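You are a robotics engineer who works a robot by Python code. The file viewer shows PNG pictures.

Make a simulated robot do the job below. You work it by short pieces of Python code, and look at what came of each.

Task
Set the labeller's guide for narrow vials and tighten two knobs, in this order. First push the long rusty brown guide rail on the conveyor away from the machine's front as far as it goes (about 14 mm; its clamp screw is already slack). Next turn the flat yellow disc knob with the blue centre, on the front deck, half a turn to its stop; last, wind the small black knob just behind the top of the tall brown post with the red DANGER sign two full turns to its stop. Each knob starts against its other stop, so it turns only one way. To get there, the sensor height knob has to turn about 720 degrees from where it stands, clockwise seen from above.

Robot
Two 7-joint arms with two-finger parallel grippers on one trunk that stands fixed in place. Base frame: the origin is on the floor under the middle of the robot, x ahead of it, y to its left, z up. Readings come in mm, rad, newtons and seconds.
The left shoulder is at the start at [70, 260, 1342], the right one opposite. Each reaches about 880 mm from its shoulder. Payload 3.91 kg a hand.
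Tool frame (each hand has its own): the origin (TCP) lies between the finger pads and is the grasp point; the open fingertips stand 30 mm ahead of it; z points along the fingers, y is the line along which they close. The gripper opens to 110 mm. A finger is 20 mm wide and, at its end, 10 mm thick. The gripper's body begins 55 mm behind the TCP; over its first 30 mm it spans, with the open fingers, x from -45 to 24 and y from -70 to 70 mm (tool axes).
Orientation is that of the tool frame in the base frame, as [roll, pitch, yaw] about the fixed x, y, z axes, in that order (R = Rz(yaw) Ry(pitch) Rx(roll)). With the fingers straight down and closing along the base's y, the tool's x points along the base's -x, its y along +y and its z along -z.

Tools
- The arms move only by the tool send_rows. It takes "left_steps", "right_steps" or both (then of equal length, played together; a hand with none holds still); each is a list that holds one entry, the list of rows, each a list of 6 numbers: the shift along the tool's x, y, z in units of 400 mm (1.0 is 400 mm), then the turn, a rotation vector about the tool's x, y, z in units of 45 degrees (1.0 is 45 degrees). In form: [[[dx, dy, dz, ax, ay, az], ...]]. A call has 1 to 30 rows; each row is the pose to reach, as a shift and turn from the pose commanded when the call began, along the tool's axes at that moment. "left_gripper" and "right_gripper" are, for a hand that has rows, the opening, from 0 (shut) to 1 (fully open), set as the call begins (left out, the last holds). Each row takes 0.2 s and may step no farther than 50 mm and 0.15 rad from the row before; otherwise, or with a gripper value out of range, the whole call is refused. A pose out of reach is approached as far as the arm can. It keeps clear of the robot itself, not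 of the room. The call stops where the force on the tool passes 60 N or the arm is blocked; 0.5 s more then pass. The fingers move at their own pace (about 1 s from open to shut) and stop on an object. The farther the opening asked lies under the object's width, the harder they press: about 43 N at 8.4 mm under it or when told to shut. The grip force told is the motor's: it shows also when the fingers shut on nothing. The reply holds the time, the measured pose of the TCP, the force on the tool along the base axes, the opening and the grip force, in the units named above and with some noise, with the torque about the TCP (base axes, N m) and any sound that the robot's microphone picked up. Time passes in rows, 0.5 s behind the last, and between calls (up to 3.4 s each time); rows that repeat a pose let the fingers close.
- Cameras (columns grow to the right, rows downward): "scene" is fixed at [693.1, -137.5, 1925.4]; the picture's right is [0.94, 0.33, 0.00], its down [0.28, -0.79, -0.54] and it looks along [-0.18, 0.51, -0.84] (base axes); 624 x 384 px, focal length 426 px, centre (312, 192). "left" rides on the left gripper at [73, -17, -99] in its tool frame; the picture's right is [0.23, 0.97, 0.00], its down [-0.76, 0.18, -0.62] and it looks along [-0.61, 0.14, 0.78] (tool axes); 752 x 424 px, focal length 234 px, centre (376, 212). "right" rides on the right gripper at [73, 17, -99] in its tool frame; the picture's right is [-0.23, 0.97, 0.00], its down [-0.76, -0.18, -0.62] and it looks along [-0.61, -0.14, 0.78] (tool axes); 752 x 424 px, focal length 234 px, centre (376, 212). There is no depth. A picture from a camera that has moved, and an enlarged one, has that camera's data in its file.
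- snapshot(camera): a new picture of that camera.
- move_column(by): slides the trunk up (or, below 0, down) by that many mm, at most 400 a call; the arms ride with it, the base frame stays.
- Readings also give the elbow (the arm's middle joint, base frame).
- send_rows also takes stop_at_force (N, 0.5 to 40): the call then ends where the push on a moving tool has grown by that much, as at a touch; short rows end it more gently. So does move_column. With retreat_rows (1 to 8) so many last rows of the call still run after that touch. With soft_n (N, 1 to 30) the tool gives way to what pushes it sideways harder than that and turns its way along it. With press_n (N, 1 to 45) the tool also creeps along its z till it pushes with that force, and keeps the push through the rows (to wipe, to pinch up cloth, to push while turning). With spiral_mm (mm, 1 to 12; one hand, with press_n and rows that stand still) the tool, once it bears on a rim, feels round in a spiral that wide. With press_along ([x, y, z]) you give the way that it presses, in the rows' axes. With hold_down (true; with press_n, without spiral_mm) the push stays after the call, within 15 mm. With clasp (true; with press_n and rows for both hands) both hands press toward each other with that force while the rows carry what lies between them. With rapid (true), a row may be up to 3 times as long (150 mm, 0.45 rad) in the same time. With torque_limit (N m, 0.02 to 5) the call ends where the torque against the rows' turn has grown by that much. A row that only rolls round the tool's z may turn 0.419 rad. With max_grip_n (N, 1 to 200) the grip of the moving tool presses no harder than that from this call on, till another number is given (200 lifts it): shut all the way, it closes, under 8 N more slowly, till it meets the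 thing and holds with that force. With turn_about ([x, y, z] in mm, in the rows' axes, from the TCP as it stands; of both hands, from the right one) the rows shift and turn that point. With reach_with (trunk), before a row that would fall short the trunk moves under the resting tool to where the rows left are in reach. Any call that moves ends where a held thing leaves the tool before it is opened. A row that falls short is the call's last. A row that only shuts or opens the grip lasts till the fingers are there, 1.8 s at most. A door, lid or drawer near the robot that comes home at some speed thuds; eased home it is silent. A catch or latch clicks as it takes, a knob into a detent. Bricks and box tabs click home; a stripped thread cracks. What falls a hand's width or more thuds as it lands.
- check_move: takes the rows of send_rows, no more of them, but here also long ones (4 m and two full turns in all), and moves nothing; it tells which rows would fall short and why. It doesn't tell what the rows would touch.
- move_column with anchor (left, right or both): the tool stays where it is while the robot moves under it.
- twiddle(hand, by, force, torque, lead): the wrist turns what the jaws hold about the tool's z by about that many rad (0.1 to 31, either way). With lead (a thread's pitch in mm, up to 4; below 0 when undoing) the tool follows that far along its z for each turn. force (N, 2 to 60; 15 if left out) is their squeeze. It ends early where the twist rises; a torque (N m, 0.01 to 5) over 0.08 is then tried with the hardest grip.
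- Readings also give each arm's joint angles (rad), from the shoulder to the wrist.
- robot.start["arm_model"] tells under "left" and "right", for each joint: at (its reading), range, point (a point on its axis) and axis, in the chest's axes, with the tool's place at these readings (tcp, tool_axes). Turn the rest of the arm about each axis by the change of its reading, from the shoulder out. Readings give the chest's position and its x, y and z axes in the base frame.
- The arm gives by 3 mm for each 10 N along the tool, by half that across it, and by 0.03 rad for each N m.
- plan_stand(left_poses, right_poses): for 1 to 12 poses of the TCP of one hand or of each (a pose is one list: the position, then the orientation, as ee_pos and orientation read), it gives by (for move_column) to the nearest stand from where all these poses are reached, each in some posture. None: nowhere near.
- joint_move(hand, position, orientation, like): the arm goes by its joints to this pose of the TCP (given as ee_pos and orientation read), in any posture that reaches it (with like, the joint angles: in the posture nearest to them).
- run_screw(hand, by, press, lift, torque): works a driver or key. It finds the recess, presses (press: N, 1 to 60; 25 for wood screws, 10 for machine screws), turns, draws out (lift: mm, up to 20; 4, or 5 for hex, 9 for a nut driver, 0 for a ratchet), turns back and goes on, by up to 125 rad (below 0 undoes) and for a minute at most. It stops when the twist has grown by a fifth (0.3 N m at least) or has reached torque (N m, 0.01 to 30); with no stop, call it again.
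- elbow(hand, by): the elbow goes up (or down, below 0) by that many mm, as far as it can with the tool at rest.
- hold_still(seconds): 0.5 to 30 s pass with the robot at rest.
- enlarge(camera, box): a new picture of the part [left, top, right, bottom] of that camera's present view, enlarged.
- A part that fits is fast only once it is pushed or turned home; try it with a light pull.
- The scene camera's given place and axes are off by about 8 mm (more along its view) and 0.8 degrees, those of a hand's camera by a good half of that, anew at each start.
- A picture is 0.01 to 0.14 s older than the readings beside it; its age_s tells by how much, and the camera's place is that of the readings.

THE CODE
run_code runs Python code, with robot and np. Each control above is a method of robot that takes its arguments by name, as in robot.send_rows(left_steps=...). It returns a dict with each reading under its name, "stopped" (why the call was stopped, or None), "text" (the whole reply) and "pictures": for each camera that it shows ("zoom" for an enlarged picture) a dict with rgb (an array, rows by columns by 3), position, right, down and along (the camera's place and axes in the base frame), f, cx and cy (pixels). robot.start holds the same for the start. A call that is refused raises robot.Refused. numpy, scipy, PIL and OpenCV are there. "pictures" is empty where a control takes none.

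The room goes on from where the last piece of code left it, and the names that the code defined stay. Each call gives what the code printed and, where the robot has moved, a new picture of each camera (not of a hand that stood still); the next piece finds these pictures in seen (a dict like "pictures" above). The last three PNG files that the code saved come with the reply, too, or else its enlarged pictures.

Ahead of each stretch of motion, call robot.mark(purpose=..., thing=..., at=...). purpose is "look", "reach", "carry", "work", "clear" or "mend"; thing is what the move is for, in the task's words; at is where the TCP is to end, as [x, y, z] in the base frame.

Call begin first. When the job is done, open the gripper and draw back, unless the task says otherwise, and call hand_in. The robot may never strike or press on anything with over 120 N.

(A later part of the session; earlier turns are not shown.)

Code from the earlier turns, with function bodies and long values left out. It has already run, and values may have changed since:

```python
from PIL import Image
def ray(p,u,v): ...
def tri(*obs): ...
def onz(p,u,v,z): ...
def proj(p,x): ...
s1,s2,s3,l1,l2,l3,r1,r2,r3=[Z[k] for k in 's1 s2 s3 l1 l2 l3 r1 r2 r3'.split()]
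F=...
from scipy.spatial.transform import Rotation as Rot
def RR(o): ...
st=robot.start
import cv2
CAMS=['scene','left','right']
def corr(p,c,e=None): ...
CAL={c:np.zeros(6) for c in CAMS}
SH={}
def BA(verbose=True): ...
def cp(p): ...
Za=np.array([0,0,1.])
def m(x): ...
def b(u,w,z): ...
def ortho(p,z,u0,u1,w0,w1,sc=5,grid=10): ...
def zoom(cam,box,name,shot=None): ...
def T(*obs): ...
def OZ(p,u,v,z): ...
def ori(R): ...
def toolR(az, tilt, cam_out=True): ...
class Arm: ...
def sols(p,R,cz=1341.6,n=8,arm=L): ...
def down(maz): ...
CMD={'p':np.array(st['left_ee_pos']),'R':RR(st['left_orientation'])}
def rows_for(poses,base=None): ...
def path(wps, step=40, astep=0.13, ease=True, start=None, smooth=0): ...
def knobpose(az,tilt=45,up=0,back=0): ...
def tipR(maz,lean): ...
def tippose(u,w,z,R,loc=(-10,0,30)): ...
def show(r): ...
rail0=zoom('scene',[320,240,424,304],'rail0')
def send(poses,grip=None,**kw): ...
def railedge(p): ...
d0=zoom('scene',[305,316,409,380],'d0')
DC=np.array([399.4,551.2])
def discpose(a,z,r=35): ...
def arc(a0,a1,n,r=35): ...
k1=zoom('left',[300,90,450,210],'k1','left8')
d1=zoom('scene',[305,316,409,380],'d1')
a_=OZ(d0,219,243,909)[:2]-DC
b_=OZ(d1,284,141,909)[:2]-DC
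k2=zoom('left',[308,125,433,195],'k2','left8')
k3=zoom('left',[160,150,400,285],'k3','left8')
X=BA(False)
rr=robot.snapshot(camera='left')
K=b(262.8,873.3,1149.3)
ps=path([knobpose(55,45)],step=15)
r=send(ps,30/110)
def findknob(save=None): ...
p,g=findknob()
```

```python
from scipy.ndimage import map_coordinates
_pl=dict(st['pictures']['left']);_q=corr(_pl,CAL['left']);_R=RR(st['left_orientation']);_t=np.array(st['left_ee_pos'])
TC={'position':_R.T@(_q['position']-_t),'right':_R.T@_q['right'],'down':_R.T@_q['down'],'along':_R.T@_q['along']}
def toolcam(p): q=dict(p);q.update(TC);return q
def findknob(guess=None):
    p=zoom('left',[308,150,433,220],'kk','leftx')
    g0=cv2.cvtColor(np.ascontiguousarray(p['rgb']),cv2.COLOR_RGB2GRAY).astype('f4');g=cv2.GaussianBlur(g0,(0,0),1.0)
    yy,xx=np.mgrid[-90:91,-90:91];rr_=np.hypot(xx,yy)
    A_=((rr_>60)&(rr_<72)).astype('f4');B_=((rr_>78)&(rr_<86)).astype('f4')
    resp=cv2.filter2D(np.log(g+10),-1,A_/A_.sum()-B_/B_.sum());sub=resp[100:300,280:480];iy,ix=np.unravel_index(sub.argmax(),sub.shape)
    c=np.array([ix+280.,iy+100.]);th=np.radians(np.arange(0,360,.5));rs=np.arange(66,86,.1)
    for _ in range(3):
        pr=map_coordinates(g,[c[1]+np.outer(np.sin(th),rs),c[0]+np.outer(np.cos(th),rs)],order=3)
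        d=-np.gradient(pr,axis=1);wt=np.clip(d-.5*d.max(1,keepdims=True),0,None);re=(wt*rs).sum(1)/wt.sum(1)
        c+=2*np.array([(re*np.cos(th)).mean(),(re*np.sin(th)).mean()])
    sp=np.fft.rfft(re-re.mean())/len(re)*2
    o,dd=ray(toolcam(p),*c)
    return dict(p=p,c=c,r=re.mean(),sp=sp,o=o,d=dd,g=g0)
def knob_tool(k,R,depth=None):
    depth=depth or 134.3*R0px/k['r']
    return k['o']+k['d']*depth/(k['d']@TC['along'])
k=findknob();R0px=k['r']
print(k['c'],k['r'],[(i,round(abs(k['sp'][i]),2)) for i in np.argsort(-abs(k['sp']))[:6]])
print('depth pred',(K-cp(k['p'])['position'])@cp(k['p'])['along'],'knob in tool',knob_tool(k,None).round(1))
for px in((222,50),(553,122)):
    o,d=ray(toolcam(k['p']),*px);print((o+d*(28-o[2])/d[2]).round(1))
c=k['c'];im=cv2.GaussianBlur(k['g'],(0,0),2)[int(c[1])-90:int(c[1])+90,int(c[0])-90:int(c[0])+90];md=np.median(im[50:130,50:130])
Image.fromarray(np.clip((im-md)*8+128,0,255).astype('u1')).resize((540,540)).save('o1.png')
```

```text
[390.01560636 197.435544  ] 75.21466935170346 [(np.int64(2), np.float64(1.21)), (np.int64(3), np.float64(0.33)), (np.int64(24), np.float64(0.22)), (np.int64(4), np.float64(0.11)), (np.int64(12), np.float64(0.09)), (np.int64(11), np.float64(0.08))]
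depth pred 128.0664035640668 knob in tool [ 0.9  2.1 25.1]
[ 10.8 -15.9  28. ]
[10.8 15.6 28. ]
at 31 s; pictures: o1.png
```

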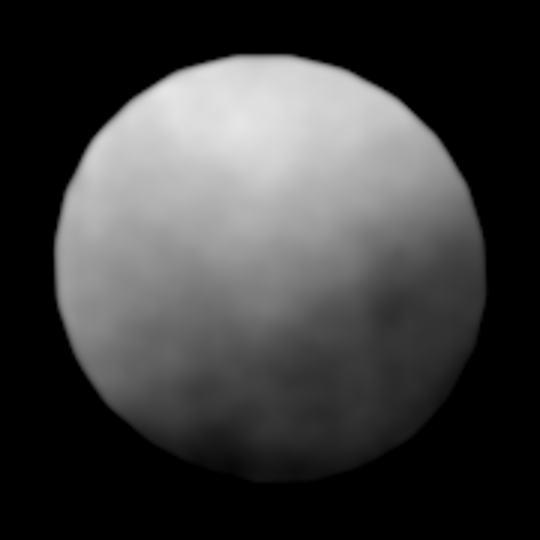

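```python
def knob_tool(k): return k['o']+k['d']*(129*R0px/k['r'])/(k['d']@TC['along'])
G=np.array([2.5,0,19.6])
def azof(r): z=RR(r['left_orientation'])[:,2];return np.degrees(np.arctan2(z[1],z[0]))
def facet(k): return (-np.degrees(np.angle(k['sp'][24]))/24)%15
def state(r,tag):
    k=findknob();R=RR(r['left_orientation']);kt=knob_tool(k)
    Fv=np.array(r['left_contact_force']);Tz=(np.array(r['left_ft_torque'])-np.cross(R@kt,Fv))[2]
    print(f"{tag}: t {r['time']} az {azof(r):.1f} tilt {np.degrees(np.arccos(-R[2,2])):.1f} yz {R[2,1]:.3f} kt {kt.round(1)} px {k['c'].round(0)} r {k['r']:.1f} Kw {m(np.array(r['left_ee_pos'])+R@kt)} z {r['left_ee_pos'][2]} facet {facet(k):.1f} ({abs(k['sp'][24]):.2f}) F {m(Fv)} Tz {Tz:.3f} grip {r['left_grip_width']} {r['left_grip_force']} q {np.round(r['left_joint angles'],2).tolist()} stop {r['stopped']}")
    k['Tz']=Tz;k['az']=azof(r);k['kt']=kt;k['R']=R
    return k
def turnrows(k,deg,centre=None,n=None,shift=np.zeros(3),stepmax=.135):
    up=k['R'].T@Za;c=k['kt'] if centre is None else centre
    n=n or int(np.ceil(abs(np.radians(deg))/stepmax+1))
    v=np.ones(n);v[0]=v[-1]=.5;s=np.cumsum(v)/v.sum();rows=[]
    for f in s:
        rv=up*np.radians(deg)*f;d=c-Rot.from_rotvec(rv).apply(c)+shift*f
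        rows.append([float(x) for x in np.r_[d/400,rv/(np.pi/4)]])
    return rows
k0=state(r,'open')
up=k0['R'].T@Za;d=k0['kt']-G;d-=up*(d@up);print(d)
robot.mark(purpose='work',thing='small black knob behind the top of the DANGER post',at=knobpose(-35)[0].tolist())
row=[float(x) for x in np.r_[d/400,0,0,0]]
r=robot.send_rows(left_steps=[[row]*4],left_gripper=0.0,max_grip_n=16)
k1_=state(r,'shut')
print(robot.check_move(left_steps=[turnrows(k1_,-90)])['text'])
```

```text
open: t 31.4 az 54.8 tilt 45.1 yz 0.002 kt [ 3.6  1.5 20.5] px [390. 197.] r 75.2 Kw [ 263.   875.6 1150.5] z 1162.4 facet 5.4 (0.22) F [ 0.6 -0.1 -0.6] Tz 9.512 grip 29.9 0.1 q [1.64, 0.05, -2.42, 0.22, -1.14, 0.1, -0.27] stop None
[1.03570299 1.51095727 1.04502742]
shut: t 32.8 az 54.7 tilt 45.1 yz 0.002 kt [ 2.6 -0.3 20.6] px [368. 202.] r 75.0 Kw [ 264.   875.5 1150.4] z 1163.1 facet 5.7 (0.21) F [ 2.5 -0.2  0.7] Tz 39.306 grip 16.6 12.3 q [1.64, 0.04, -2.52, 0.23, -1.11, 0.18, -0.22] stop None
every row is in reach
at 33 s; pictures: scene, left, 090_zoom.png, 092_zoom.png
```

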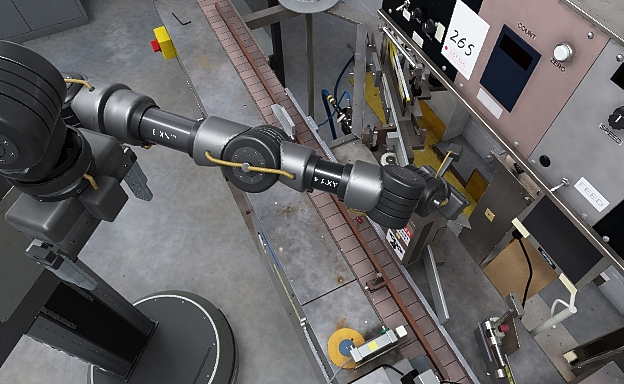

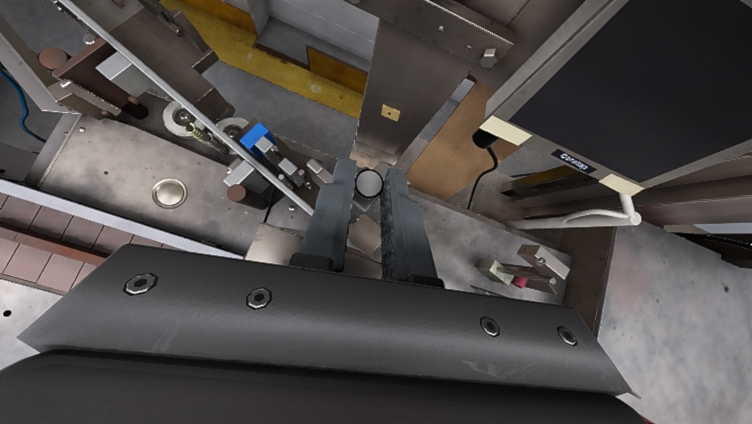

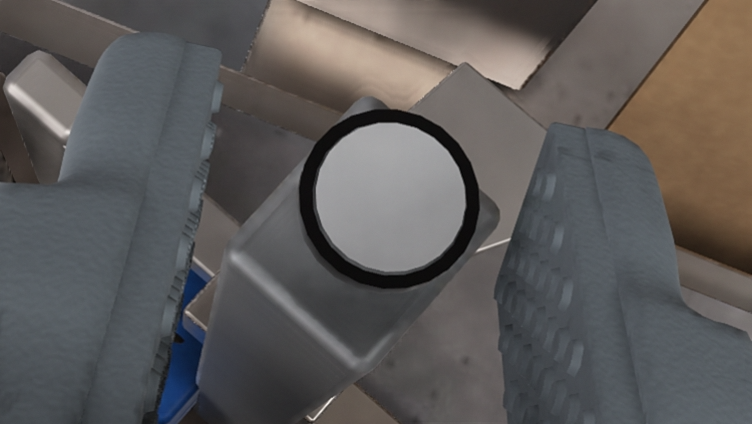

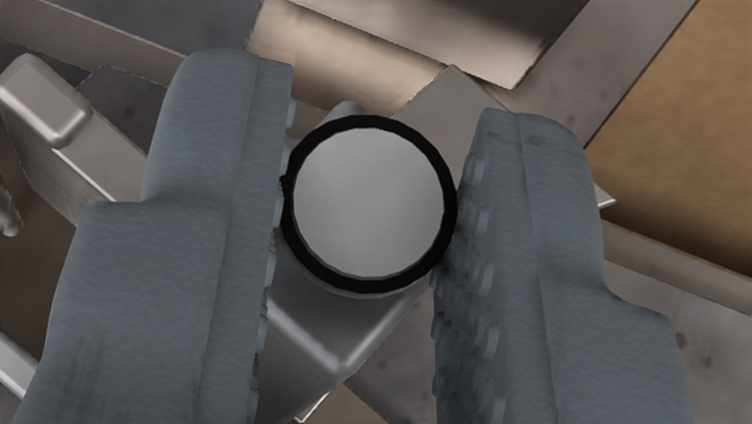

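```python
def state(r,tag):
    k=findknob();R=RR(r['left_orientation']);kt=knob_tool(k)
    Fv=np.array(r['left_contact_force']);Tz=(np.array(r['left_ft_torque'])-np.cross(R@kt/1000,Fv))[2]
    print(f"{tag}: t {r['time']} az {azof(r):.1f} tilt {np.degrees(np.arccos(-R[2,2])):.1f} yz {R[2,1]:.3f} kt {kt.round(1)} px {k['c'].round(0)} r {k['r']:.1f} Kw {m(np.array(r['left_ee_pos'])+R@kt)} z {r['left_ee_pos'][2]} facet {facet(k):.1f} ({abs(k['sp'][24]):.2f}) F {m(Fv)} Tz {Tz:.3f} grip {r['left_grip_width']} {r['left_grip_force']} q {np.round(r['left_joint angles'],2).tolist()} stop {r['stopped']}")
    k['Tz']=Tz;k['az']=azof(r);k['kt']=kt;k['R']=R
    return k
r=robot.send_rows(left_steps=[turnrows(k1_,-83,centre=np.array([2.6,0,20.6]))],torque_limit=0.35)
k2_=state(r,'turned')
LOG=[(k1_,k2_)]
```

```text
turned: t 35.8 az -28.2 tilt 45.1 yz 0.003 kt [ 2.6 -0.3 21.2] px [368. 199.] r 74.7 Kw [ 264.1  875.3 1149.5] z 1162.6 facet 7.9 (0.25) F [ 0.8 -2.4 -0.1] Tz 0.053 grip 16.2 12.5 q [1.77, 0.66, -2.22, 0.82, -0.38, 0.55, -1.43] stop None
at 36 s; pictures: scene, left, 096_zoom.png
```

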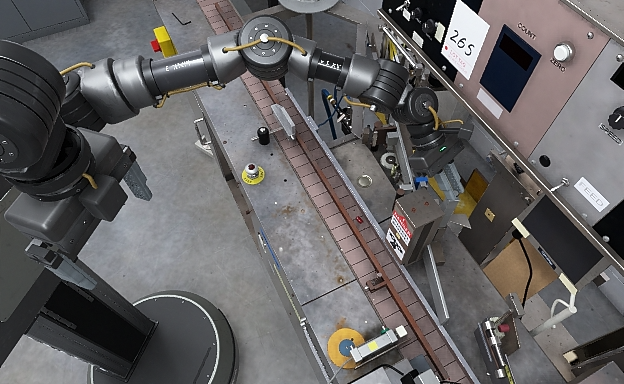

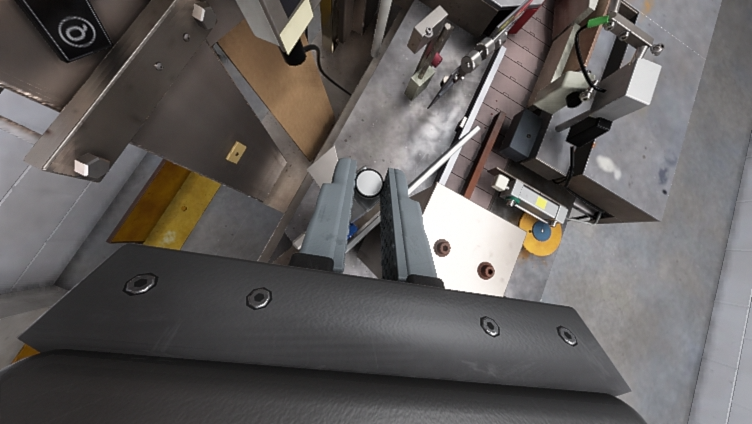

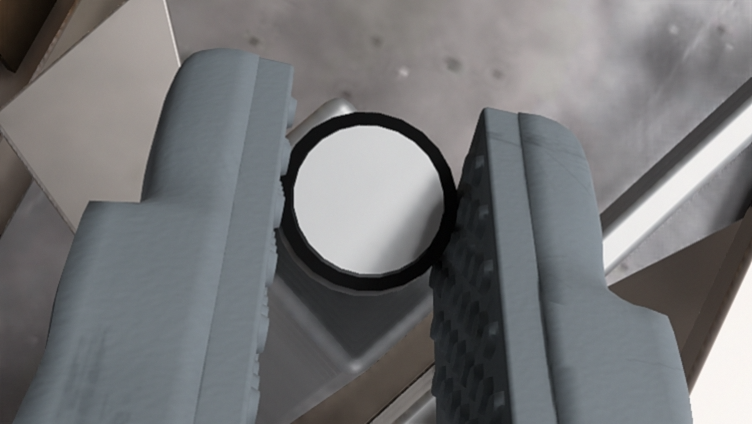

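```python
STILL=[0.]*6
def cycle(back=82,fwd=82):
    global r
    k=LOG[-1][1];c=np.array([2.6,0,20.8])
    r=robot.send_rows(left_steps=[[STILL,STILL]+turnrows(k,back,centre=c)],left_gripper=27/110)
    ko=state(r,'back')
    assert r['stopped'] is None and np.linalg.norm(ko['kt']-c)<3.5
    r=robot.send_rows(left_steps=[[STILL]],left_gripper=0.0)
    ks=state(r,'shut')
    assert 15<r['left_grip_width']<18
    r=robot.send_rows(left_steps=[turnrows(ks,-fwd,centre=c)],torque_limit=0.35)
    kt=state(r,'turned');LOG.append((ks,kt))
    print('total hand',sum(a['az']-b_['az'] for a,b_ in LOG))
    return ko,ks,kt
o=cycle()
Image.fromarray(np.hstack([k['p']['rgb'][60:340,220:520] for k in o])).save('o1.png')
```

```text
back: t 39.4 az 53.9 tilt 45.4 yz 0.003 kt [ 2.3  0.8 19.6] px [379. 213.] r 75.2 Kw [ 263.5  875.8 1150.1] z 1162.2 facet 13.0 (0.19) F [ 0.4  0.  -0.2] Tz 0.007 grip 26.4 0.1 q [1.62, 0.1, -1.87, 0.13, -1.14, -0.36, -0.62] stop None
shut: t 40.8 az 54.1 tilt 45.5 yz -0.000 kt [ 2.4 -0.4 20.2] px [367. 207.] r 75.1 Kw [ 264.   874.8 1151.1] z 1163.6 facet 13.1 (0.20) F [-0.2  0.5  0.9] Tz -0.012 grip 16.9 13.3 q [1.62, 0.1, -1.83, 0.12, -1.13, -0.4, -0.65] stop None
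turned: t 44.0 az -28.1 tilt 46.0 yz 0.001 kt [-1.6 -0.4 20.1] px [358. 243.] r 73.8 Kw [ 262.7  876.4 1150.1] z 1165.2 facet 10.7 (0.18) F [4.8 1.6 2.9] Tz 0.011 grip 16.4 13.0 q [1.76, 0.67, -2.19, 0.83, -0.38, 0.53, -1.44] stop None
total hand 165.17653626682136
at 44 s; pictures: scene, o1.png
```

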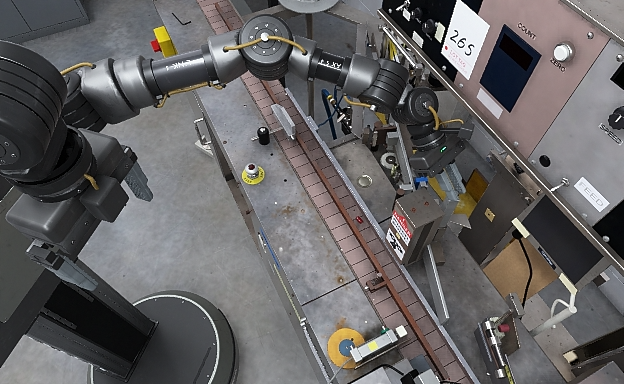

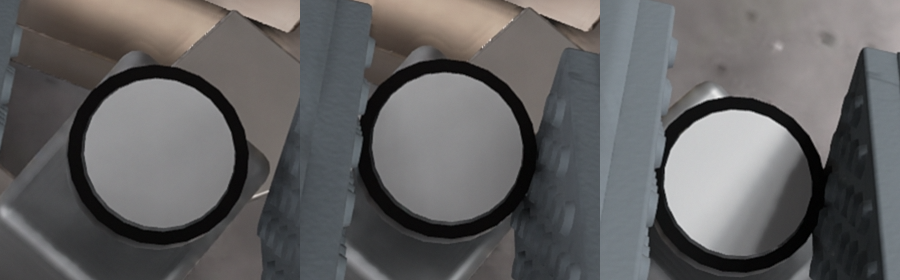

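```python
def cycle(back=82,fwd=82,tl=.35):
    global r
    k=LOG[-1][1];c=np.array([2.6,0,20.8])
    r=robot.send_rows(left_steps=[[STILL,STILL]+turnrows(k,back,centre=c)],left_gripper=27/110)
    ko=state(r,'back');d=ko['kt']-c
    assert r['stopped'] is None and np.linalg.norm(d)<5
    if np.linalg.norm(d)>1.8: r=robot.send_rows(left_steps=[[[float(x) for x in np.r_[d*.8/400,0,0,0]]]*4],left_gripper=0.0)
    else: r=robot.send_rows(left_steps=[[STILL]],left_gripper=0.0)
    ks=state(r,'shut')
    assert 15<r['left_grip_width']<18
    r=robot.send_rows(left_steps=[turnrows(ks,-fwd,centre=c)],torque_limit=tl)
    kt=state(r,'turned');LOG.append((ks,kt))
    print('total hand',sum(a['az']-b_['az'] for a,b_ in LOG))
    return ko,ks,kt
o=cycle(75,82)
Image.fromarray(np.hstack([k['p']['rgb'][60:340,220:520] for k in o])).save('o1.png')
```

```text
back: t 48.0 az 47.5 tilt 45.7 yz -0.005 kt [ 2.7 -1.1 19.8] px [360. 204.] r 75.5 Kw [ 263.2  876.2 1150.5] z 1162.4 facet 11.0 (0.24) F [-0.3 -0.4 -0.4] Tz -0.015 grip 27.5 0.1 q [1.7, 0.28, -2.01, 0.61, -1.13, -0.34, -0.41] stop None
shut: t 50.2 az 47.5 tilt 45.7 yz -0.005 kt [ 2.8 -0.4 19.9] px [368. 205.] r 75.4 Kw [ 263.3  876.4 1150.2] z 1162.1 facet 11.5 (0.25) F [-0.6 -1.   0.7] Tz 0.010 grip 16.8 13.0 q [1.7, 0.28, -2.01, 0.6, -1.13, -0.34, -0.41] stop None
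turned: t 53.1 az -34.8 tilt 45.9 yz -0.003 kt [ 2.6 -0.3 20.6] px [368. 202.] r 75.0 Kw [ 263.4  875.8 1150. ] z 1162.4 facet 10.3 (0.23) F [ 2.7 -1.   0.7] Tz 0.005 grip 16.8 13.1 q [1.72, 0.64, -2.2, 0.69, -0.36, 0.7, -1.54] stop None
total hand 247.52229862192146
at 53 s; pictures: scene, left, o1.png
```

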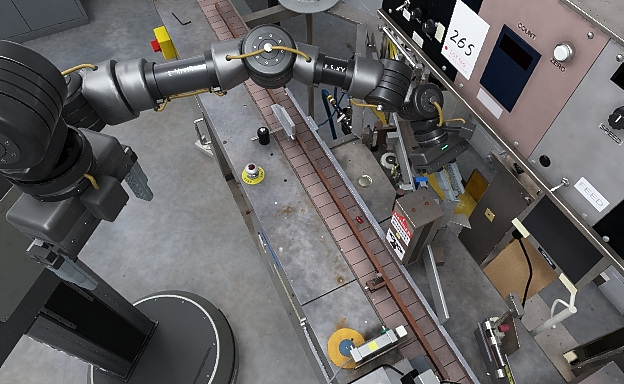

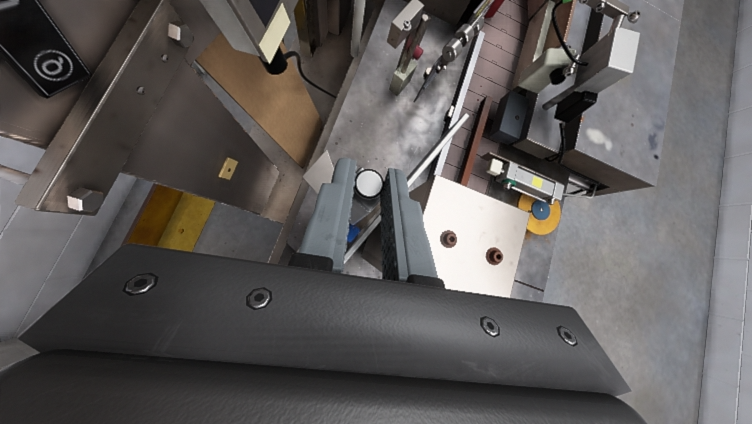

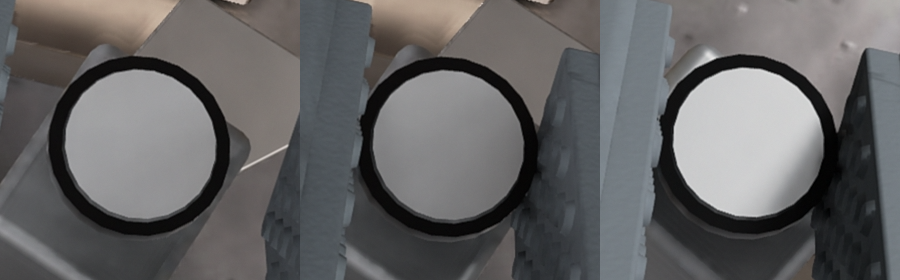

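```python
for i in range(5):
    o=cycle()
    slip=(facet(o[2])-facet(o[1])+7.5)%15-7.5;print('slip',round(slip,1))
    if r['stopped'] or abs(slip)>4 or abs(o[2]['Tz'])>.12: break
Image.fromarray(np.hstack([k['p']['rgb'][60:340,220:520] for k in o])).save('o1.png')
```

```text
back: t 56.6 az 47.5 tilt 45.7 yz -0.005 kt [ 2.7 -0.6 20.2] px [365. 203.] r 75.3 Kw [ 263.6  875.9 1150.7] z 1162.8 facet 3.0 (0.21) F [-0.4  1.  -0.2] Tz -0.006 grip 27.0 0.1 q [1.7, 0.28, -2.0, 0.6, -1.14, -0.35, -0.42] stop None
shut: t 57.9 az 47.6 tilt 45.7 yz -0.005 kt [ 2.7 -0.4 19.4] px [367. 209.] r 75.6 Kw [ 264.   875.2 1149.9] z 1161.5 facet 2.6 (0.21) F [ 0.4 -1.8 -0.2] Tz 0.015 grip 16.7 13.7 q [1.7, 0.27, -2.0, 0.59, -1.13, -0.34, -0.42] stop None
turned: t 60.8 az -34.6 tilt 45.8 yz -0.005 kt [ 2.6 -0.3 20.6] px [368. 203.] r 75.0 Kw [ 264.5  875.  1149.7] z 1162.2 facet 11.4 (0.23) F [0.9 0.6 0.1] Tz -0.007 grip 16.8 13.1 q [1.72, 0.64, -2.18, 0.69, -0.38, 0.7, -1.55] stop None
total hand 329.7660880765983
slip -6.2
at 61 s; pictures: scene, o1.png
```

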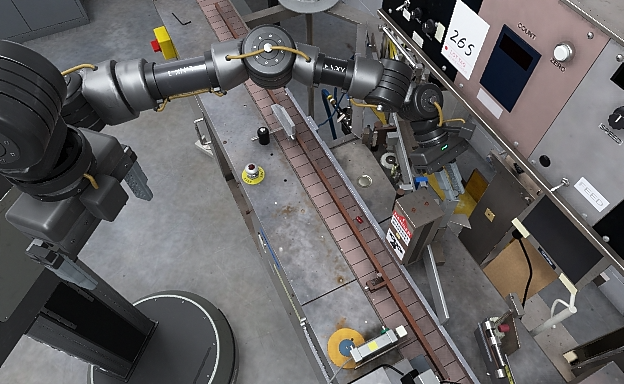

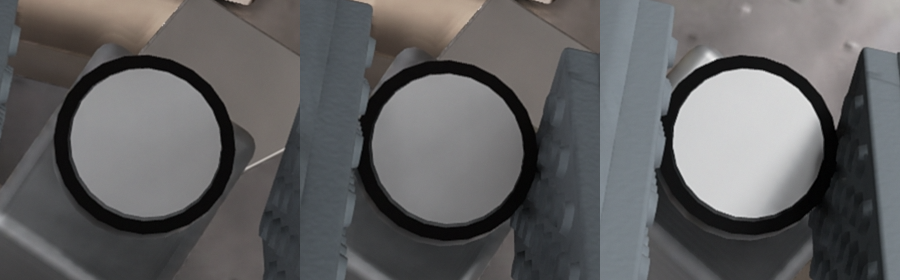

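```python
def polar(k):
    g=k['g'].astype('f4');c=k['c'];yy,xx=np.mgrid[:g.shape[0],:g.shape[1]];mk=(np.hypot(xx-c[0],yy-c[1])<k['r']-6).astype('f4')
    bl=lambda s:cv2.GaussianBlur(g*mk,(0,0),s)/(cv2.GaussianBlur(mk,(0,0),s)+1e-6)
    h=(bl(2.5)-bl(9))*mk
    th=np.radians(np.arange(360));rs=np.linspace(.15,.75,30)*k['r']
    P=map_coordinates(h,[c[1]+np.outer(np.sin(th),rs),c[0]+np.outer(np.cos(th),rs)],order=1)*np.sqrt(rs)
    Fp=np.fft.rfft(P,axis=0);Fp[:3]=0
    return Fp,h[int(c[1])-80:int(c[1])+80,int(c[0])-80:int(c[0])+80]
def rot_between(a,b_):
    A_,_=polar(a);B_,_=polar(b_);cc=np.fft.irfft((B_*A_.conj()).sum(1),360);n=np.sqrt(np.fft.irfft((A_*A_.conj()).sum(1),360)[0]*np.fft.irfft((B_*B_.conj()).sum(1),360)[0]);cc/=n
    pk=[i for i in range(360) if cc[i]>cc[i-1] and cc[i]>=cc[(i+1)%360]];pk.sort(key=lambda i:-cc[i])
    return [(i,round(float(cc[i]),2)) for i in pk[:3]]
for i in range(len(LOG)-1): print(i,rot_between(LOG[i][0],LOG[i+1][0]))
for i in range(len(LOG)): print('within',i,rot_between(LOG[i][0],LOG[i][1]))
im=np.vstack([np.hstack([polar(l[j])[1] for l in LOG]) for j in(0,1)])
Image.fromarray(np.clip(im*50+128,0,255).astype('u1')).resize((im.shape[1]*2,im.shape[0]*2)).save('o1.png')
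```

```text
0 [(0, 0.71), (114, 0.31), (249, 0.3)]
1 [(0, 0.34), (138, 0.25), (216, 0.15)]
2 [(1, 0.74), (223, 0.19), (118, 0.18)]
within 0 [(231, 0.41), (121, 0.31), (9, 0.23)]
within 1 [(87, 0.21), (200, 0.18), (71, 0.17)]
within 2 [(237, 0.33), (144, 0.26), (317, 0.13)]
within 3 [(226, 0.43), (139, 0.26), (321, 0.16)]
at 61 s; pictures: o1.png
```

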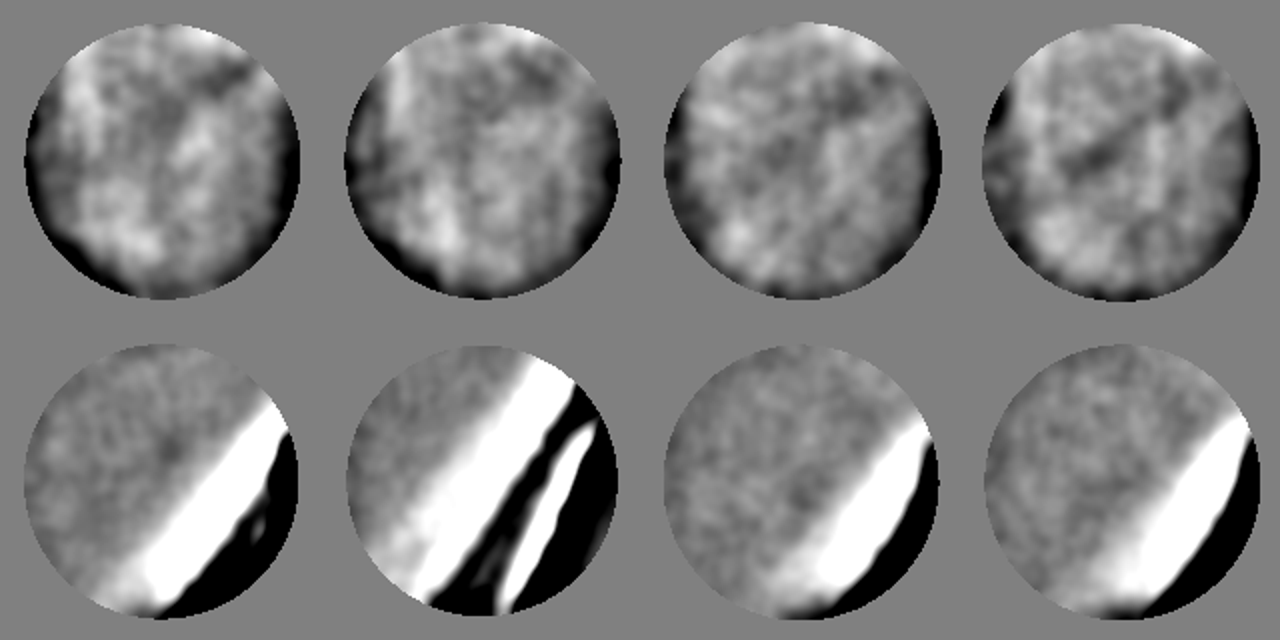

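```python
Fs=[polar(l[0])[0] for l in LOG]
A_=Fs[1]-Fs[0];B_=Fs[3]-Fs[2]
cc=np.fft.irfft((B_*A_.conj()).sum(1),360)/np.sqrt(np.fft.irfft((A_*A_.conj()).sum(1),360)[0]*np.fft.irfft((B_*B_.conj()).sum(1),360)[0])
pk=[i for i in range(360) if cc[i]>cc[i-1] and cc[i]>=cc[(i+1)%360]];pk.sort(key=lambda i:-cc[i]);print([(i,round(cc[i],2)) for i in pk[:4]])
n3=zoom('scene',[385,170,489,234],'n3')
Image.fromarray(np.hstack([s3['rgb'][60:384,280:520],n3['rgb'][60:384,280:520]])).resize((1200,810),Image.BICUBIC).save('o1.png')
print(r['text'])
```

```text
[(173, np.float64(0.17)), (292, np.float64(0.17)), (235, np.float64(0.15)), (125, np.float64(0.15))]
time: 60.8
left_ee_pos: [791.9, 440.8, 1162.2]
left_orientation: [-3.135, -0.8, -0.613]
left_contact_force: [1.1, -0.2, 0.1]
left_ft_torque: [-0.14, 0.1, 0.0]
left_grip_width: 16.8
left_grip_force: 13.1
left_joint angles: [1.721, 0.639, -2.185, 0.689, -0.375, 0.698, -1.553]
left_elbow: [390.1, 464.7, 1372.4]
right_ee_pos: [387.3, 13.0, 1499.3]
right_orientation: [3.141, 0.0, -3.139]
right_contact_force: [-0.2, -0.8, -0.7]
right_ft_torque: [-0.01, -0.03, 0.02]
right_grip_width: 109.8
right_grip_force: 0.0
right_joint angles: [2.941, -0.115, -2.274, 1.494, -0.52, 1.41, -2.786]
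right_elbow: [164.1, -193.9, 1704.6]
left joints allow a turn about the tool's z of: [1.745, -5.061]
trunk travel left (down, up): [-852.0, 88.0]
chest position: [0.5, 0.3, 1341.6]
chest axes: [[1.0, 0.0001, 0.0], [-0.0001, 1.0, 0.0001], [0.0, -0.0001, 1.0]]
at 61 s; pictures: o1.png
```

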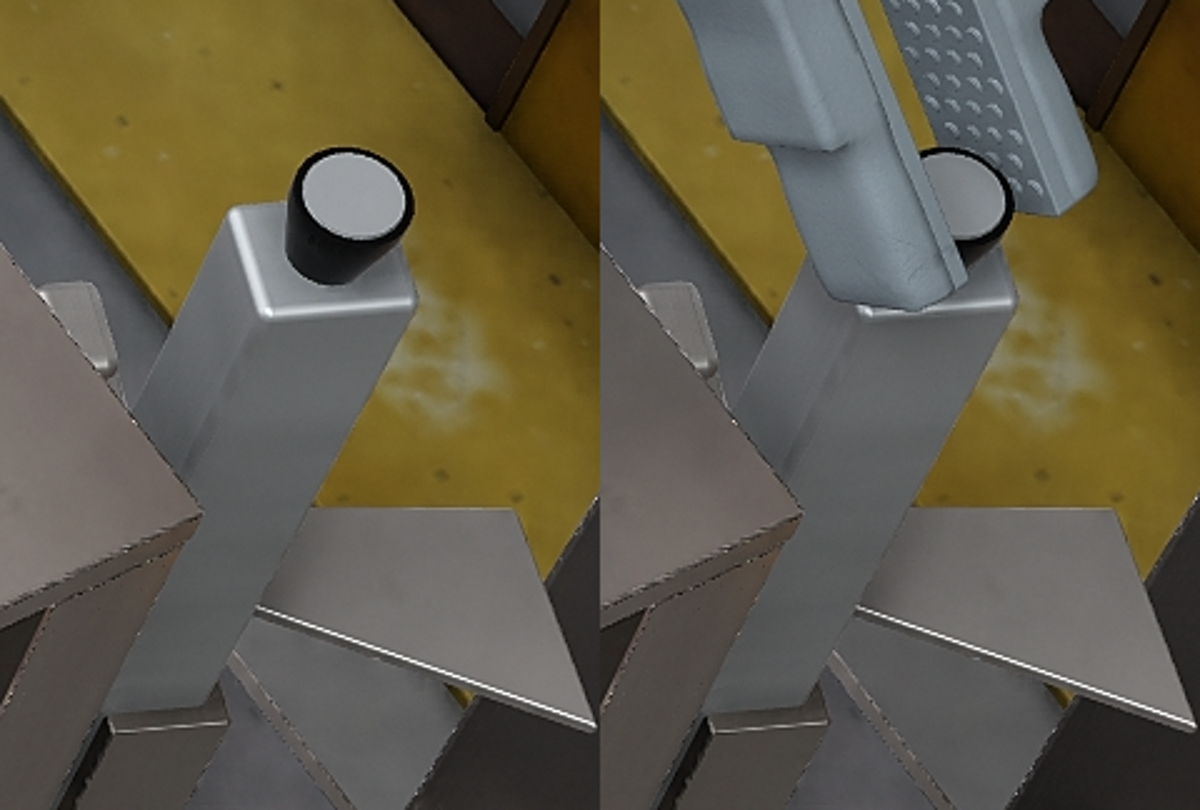

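```python
def cycle(back=85,fwd=85,tl=.18):
    global r
    k=LOG[-1][1];c=np.array([2.6,0,20.6])
    r=robot.send_rows(left_steps=[[STILL,STILL]+turnrows(k,back,centre=c)],left_gripper=27/110)
    ko=state(r,'back');d=ko['kt']-c
    assert r['stopped'] is None and np.linalg.norm(d)<5
    rows=[[float(x) for x in np.r_[d*.8/400,0,0,0]]]*4 if np.linalg.norm(d)>1.8 else [STILL]
    r=robot.send_rows(left_steps=[rows],left_gripper=0.0,max_grip_n=22)
    ks=state(r,'shut')
    assert 15<r['left_grip_width']<18
    r=robot.send_rows(left_steps=[turnrows(ks,-fwd,centre=c)],torque_limit=tl)
    kt=state(r,'turned');LOG.append((ks,kt))
    print('total hand',sum(a['az']-b_['az'] for a,b_ in LOG))
    return ko,ks,kt
for i in range(4):
    o=cycle(83 if i==0 else 85)
    slip=(facet(o[2])-facet(o[1])+7.5)%15-7.5;print('slip',round(slip,1))
    if r['stopped'] or slip>3.2 or abs(o[2]['Tz'])>.12: break
Image.fromarray(np.hstack([k['p']['rgb'][60:340,220:520] for k in o])).save('o1.png')
```

```text
back: t 64.3 az 48.0 tilt 46.1 yz -0.005 kt [ 2.6 -0.5 20.2] px [366. 204.] r 75.2 Kw [ 264.   874.5 1149.6] z 1161.7 facet 4.2 (0.20) F [ 0.  -0.3  0.9] Tz -0.010 grip 27.4 0.0 q [1.7, 0.27, -1.99, 0.6, -1.14, -0.36, -0.41] stop None
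shut: t 65.9 az 48.3 tilt 45.9 yz -0.001 kt [ 2.4 -0.4 19.7] px [367. 209.] r 75.3 Kw [ 264.8  875.6 1149.6] z 1161.6 facet 4.5 (0.23) F [ 0.8  1.8 -0.8] Tz -0.024 grip 17.0 21.4 q [1.7, 0.27, -1.99, 0.58, -1.14, -0.36, -0.41] stop None
turned: t 68.8 az -37.0 tilt 45.7 yz -0.002 kt [ 2.3 -0.3 20.4] px [367. 207.] r 75.0 Kw [ 264.2  875.5 1148.9] z 1161.5 facet 6.3 (0.23) F [3.5 0.5 0.6] Tz 0.031 grip 16.9 21.1 q [1.71, 0.62, -2.2, 0.64, -0.36, 0.76, -1.57] stop None
total hand 415.05619971956827
slip 1.9
back: t 73.0 az 48.2 tilt 46.0 yz -0.006 kt [ 2.5  0.1 20.4] px [372. 205.] r 75.0 Kw [ 264.1  875.2 1150.2] z 1162.6 facet 1.5 (0.26) F [ 0.6  0.4 -0.5] Tz 0.011 grip 26.9 0.1 q [1.7, 0.27, -1.99, 0.59, -1.14, -0.35, -0.42] stop None
shut: t 74.0 az 48.3 tilt 46.0 yz -0.006 kt [ 2.6 -0.4 19.9] px [367. 207.] r 75.3 Kw [ 264.4  876.7 1149.9] z 1161.9 facet 1.2 (0.21) F [-0.  -0.4  0.9] Tz -0.031 grip 16.8 21.0 q [1.7, 0.26, -2.0, 0.58, -1.14, -0.35, -0.42] stop None
turned: t 76.9 az -36.8 tilt 46.1 yz -0.000 kt [ 2.4 -0.3 20.7] px [368. 204.] r 74.9 Kw [ 263.8  875.2 1149.5] z 1162.1 facet 1.6 (0.22) F [ 0.7 -0.4 -0.8] Tz -0.051 grip 16.6 21.1 q [1.71, 0.62, -2.19, 0.63, -0.37, 0.76, -1.58] stop None
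total hand 500.14802809812454
slip 0.4
back: t 80.5 az 48.0 tilt 46.3 yz 0.001 kt [ 2.6  0.1 19.9] px [373. 208.] r 75.3 Kw [ 264.1  875.5 1149.9] z 1161.7 facet 11.8 (0.20) F [-0.1  0.5 -0.3] Tz -0.031 grip 26.7 0.0 q [1.69, 0.28, -1.96, 0.6, -1.14, -0.38, -0.42] stop None
shut: t 81.4 az 48.0 tilt 46.3 yz 0.001 kt [ 1.9 -0.3 20.4] px [366. 210.] r 74.8 Kw [ 264.3  876.  1151.3] z 1164.0 facet 12.0 (0.23) F [-1.8  0.   0.7] Tz -0.030 grip 16.9 21.3 q [1.69, 0.27, -1.96, 0.59, -1.14, -0.38, -0.42] stop None
turned: t 84.3 az -37.1 tilt 46.2 yz 0.001 kt [ 1.8 -0.3 21.2] px [366. 206.] r 74.4 Kw [ 263.   875.4 1150.3] z 1163.7 facet 11.7 (0.23) F [0.5 0.4 0.8] Tz 0.005 grip 16.9 20.7 q [1.7, 0.62, -2.18, 0.62, -0.37, 0.77, -1.58] stop None
total hand 585.2897984667612
slip -0.3
back: t 88.0 az 48.1 tilt 46.2 yz 0.001 kt [ 2.2  0.3 20.1] px [374. 210.] r 75.0 Kw [ 263.9  876.4 1150.2] z 1162.5 facet 7.5 (0.22) F [0.8 0.4 0.5] Tz 0.003 grip 26.7 0.0 q [1.68, 0.28, -1.92, 0.59, -1.15, -0.41, -0.44] stop None
shut: t 88.8 az 48.2 tilt 46.2 yz -0.000 kt [ 1.8 -0.3 20.2] px [366. 212.] r 74.9 Kw [ 264.   874.7 1149.5] z 1162.2 facet 6.7 (0.20) F [1.3 2.7 1. ] Tz 0.013 grip 16.8 21.5 q [1.69, 0.28, -1.92, 0.59, -1.15, -0.41, -0.44] stop None
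turned: t 91.7 az -37.1 tilt 46.4 yz 0.001 kt [ 1.7 -0.3 20.9] px [366. 209.] r 74.5 Kw [ 265.2  876.4 1148.8] z 1162.0 facet 5.8 (0.23) F [1.8 0.9 0.2] Tz -0.000 grip 17.0 21.6 q [1.7, 0.62, -2.15, 0.61, -0.41, 0.77, -1.62] stop None
total hand 670.6469588157739
slip -1.0
at 92 s; pictures: scene, o1.png
```

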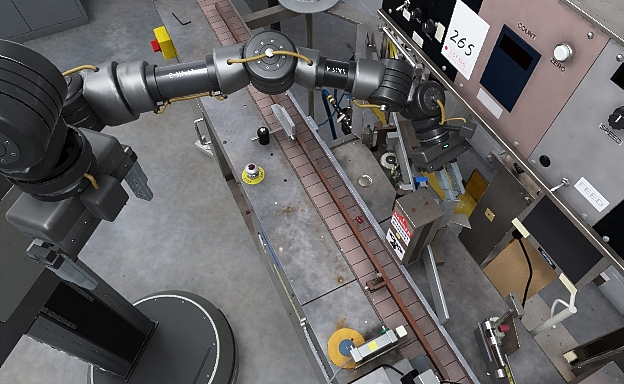

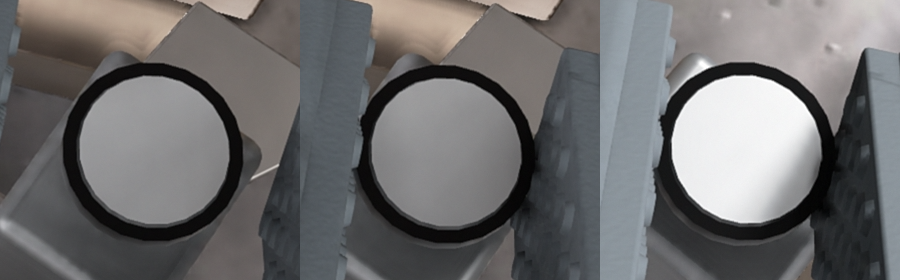

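```python
c=np.array([2.4,0,20.5]);k=LOG[-1][1]
r=robot.send_rows(left_steps=[[STILL,STILL]+turnrows(k,84,centre=c)],left_gripper=27/110)
ko=state(r,'back');assert np.linalg.norm(ko['kt']-c)<2.5
r=robot.send_rows(left_steps=[[STILL]],left_gripper=0.0)
ks=state(r,'shut');assert 15<r['left_grip_width']<18
def angrows(k,angs,c):
    up=k['R'].T@Za;out=[]
    for a in angs:
        rv=up*np.radians(a);out.append([float(x) for x in np.r_[(c-Rot.from_rotvec(rv).apply(c))/400,rv/(np.pi/4)]])
    return out
angs=[4,11,18,25,32,39,45,50]+list(range(53,84,3))
robot.mark(purpose='work',thing='small black knob behind the top of the DANGER post',at=knobpose(-14)[0].tolist())
r=robot.send_rows(left_steps=[angrows(ks,[-a for a in angs],c)],torque_limit=0.18)
kt=state(r,'turned');LOG.append((ks,kt))
print('world phase',(facet(kt)-kt['az'])%15,'start',(facet(k0)-k0['az'])%15)
print([l for l in r['text'].split('\n') if not l.startswith(('right_','trunk','chest'))])
```

```text
back: t 95.5 az 46.8 tilt 46.4 yz 0.000 kt [ 2.1  0.4 19.4] px [374. 215.] r 75.3 Kw [ 262.7  875.1 1150.5] z 1162.4 facet 14.9 (0.22) F [ 0.6 -0.  -0.3] Tz 0.059 grip 26.6 0.0 q [1.68, 0.3, -1.9, 0.63, -1.14, -0.43, -0.46] stop None
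shut: t 96.5 az 47.4 tilt 46.5 yz -0.008 kt [ 2.5 -0.4 20.3] px [367. 205.] r 75.1 Kw [ 263.8  874.5 1149.4] z 1161.6 facet 14.3 (0.24) F [-0.8 -0.9  0.9] Tz -0.014 grip 16.7 20.0 q [1.68, 0.3, -1.91, 0.62, -1.14, -0.43, -0.46] stop None
turned: t 98.8 az -2.3 tilt 46.8 yz 0.000 kt [ 2.1 -0.3 19.6] px [367. 213.] r 75.3 Kw [ 264.5  875.4 1149.5] z 1161.4 facet 5.0 (0.25) F [ 0.4 -0.1  0.8] Tz 0.046 grip 16.4 20.3 q [1.75, 0.72, -2.0, 1.1, -0.6, -0.06, -1.15] stop stopped in row 10 (left hand): the torque grew by the amount asked; the commanded pose is now the measured one
world phase 7.3018547797118 start 10.598567019615125
['time: 98.8', 'left_ee_pos: [790.3, 432.3, 1161.4]', 'left_orientation: [3.141, -0.816, -0.039]', 'left_contact_force: [0.2, -0.4, 0.8]', 'left_ft_torque: [0.0, 0.08, 0.04]', 'left_grip_width: 16.4', 'left_grip_force: 20.3', 'left_joint angles: [1.754, 0.721, -2.002, 1.101, -0.595, -0.056, -1.148]', 'left_elbow: [369.9, 490.8, 1385.6]', "left joints allow a turn about the tool's z of: [2.094, -6.283]", 'stopped in row 10 (left hand): the torque grew by the amount asked; the commanded pose is now the measured one']
at 99 s; pictures: scene, left, 146_zoom.png, 148_zoom.png, 150_zoom.png
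```

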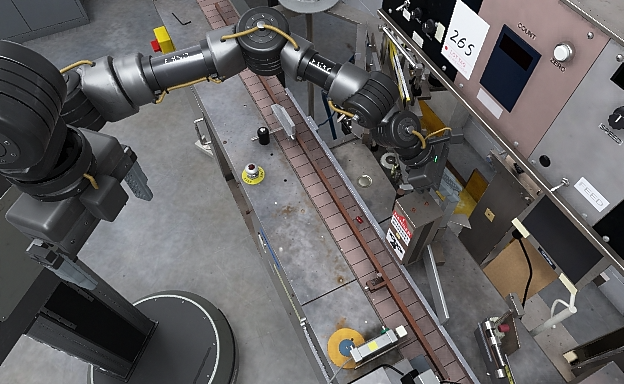

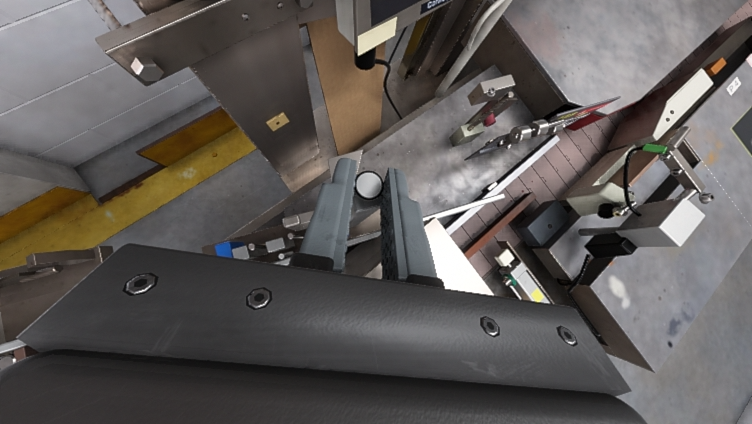

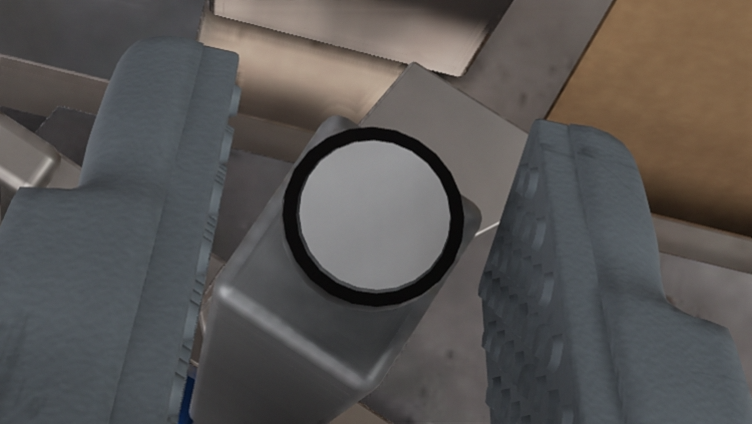

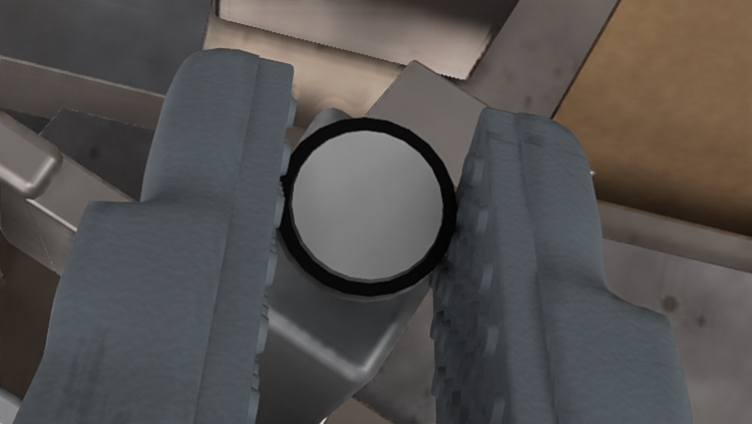

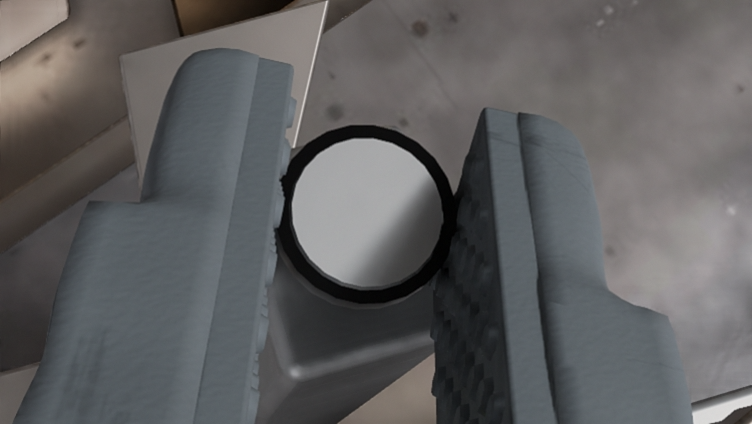

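```python
r=robot.send_rows(left_steps=[angrows(kt,[-1.5,-3,-4.5,-6,-7.5,-9,-10],np.array([2.1,0,19.6]))],torque_limit=0.4)
kt2=state(r,'seated')
print('world phase',(facet(kt2)-kt2['az'])%15)
print([l for l in r['text'].split('\n') if not l.startswith(('right_','trunk','chest'))])
```

```text
seated: t 101.2 az -11.8 tilt 47.1 yz 0.000 kt [ 2.2 -0.2 20.1] px [368. 209.] r 75.1 Kw [ 264.4  875.6 1149.6] z 1161.7 facet 14.1 (0.25) F [1.4 0.8 2.1] Tz 0.191 grip 16.5 20.6 q [1.74, 0.74, -2.02, 1.04, -0.53, 0.11, -1.3] stop None
world phase 10.86089555060709
['time: 101.2', 'left_ee_pos: [790.2, 435.3, 1161.7]', 'left_orientation: [3.141, -0.822, -0.205]', 'left_contact_force: [1.6, -0.4, 2.1]', 'left_ft_torque: [-0.02, -0.08, 0.19]', 'left_grip_width: 16.5', 'left_grip_force: 20.6', 'left_joint angles: [1.745, 0.74, -2.016, 1.045, -0.529, 0.112, -1.3]', 'left_elbow: [365.2, 493.9, 1381.4]', "left joints allow a turn about the tool's z of: [1.92, -6.283]"]
at 101 s; pictures: scene, left, 153_zoom.png
```

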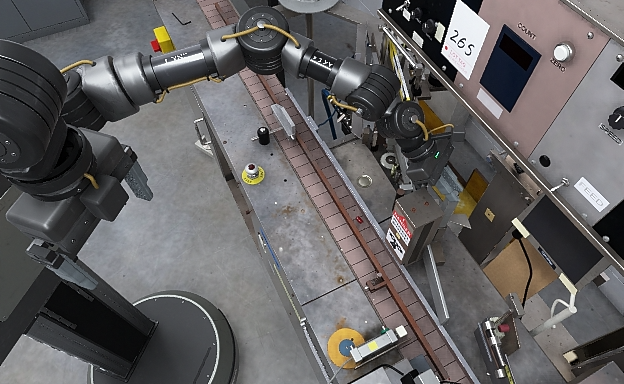

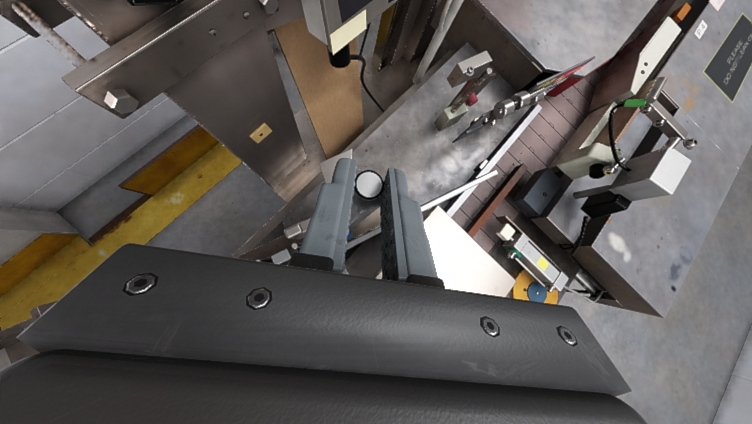

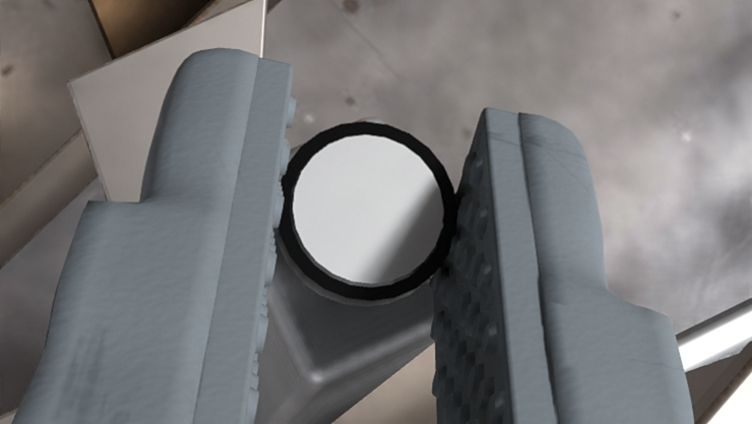

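```python
CMD['p']=np.array(r['left_ee_pos']);CMD['R']=RR(r['left_orientation'])
Rz_=CMD['R'];e1=CMD['p']-Rz_[:,2]*70;e2=e1+np.array([-120,-10,50.])
robot.mark(purpose='clear',thing='small black knob behind the top of the DANGER post',at=e2.tolist())
r=robot.send_rows(left_steps=[[STILL]],left_gripper=36/110)
kf=state(r,'released');ph=(facet(kf)-kf['az'])%15;print('world phase',ph)
if abs(ph-10.7)<2.5:
    ps=path([(e1,Rz_),(e2,Rz_)],step=30,smooth=.8)
    ck=robot.check_move(left_steps=[rows_for(ps)])['text'];print(ck)
    assert 'every row' in ck
    r=send(ps,1.0)
    rail3=zoom('scene',[320,240,424,304],'rail3');print('rail',railedge(rail0),railedge(rail3))
    d2=zoom('scene',[305,316,409,380],'d2')
    n4=zoom('scene',[385,170,489,234],'n4')
```

```text
released: t 101.9 az -12.5 tilt 46.6 yz 0.002 kt [ 2.1 -0.5 19.5] px [364. 213.] r 75.3 Kw [ 264.4  875.6 1149.7] z 1161.6 facet 13.6 (0.25) F [ 0.3  0.1 -0.5] Tz 0.011 grip 35.6 0.1 q [1.74, 0.73, -2.02, 1.03, -0.53, 0.13, -1.31] stop None
world phase 11.130148224822975
every row is in reach
t 104.2 stopped None tcp [ 129.4  747.4 1260.6] cmd [ 130.3  746.6 1259.4] rot err [-0.002  0.007 -0.01 ] F [-0.6 -0.7  0.6] T [ 0.01 -0.01  0.01] grip 109.5 0.0 q [2.131, 1.155, -1.988, 1.815, -0.876, -0.113, -1.129] chest [0.9, 0.9, 1344.1]
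["left joints allow a turn about the tool's z of: [1.92, -4.189]"]
rail (np.float64(702.5), np.float64(687.8)) (np.float64(716.4), np.float64(701.5))
at 104 s; pictures: scene, left, 159_zoom.png, 160_zoom.png, 161_zoom.png
```

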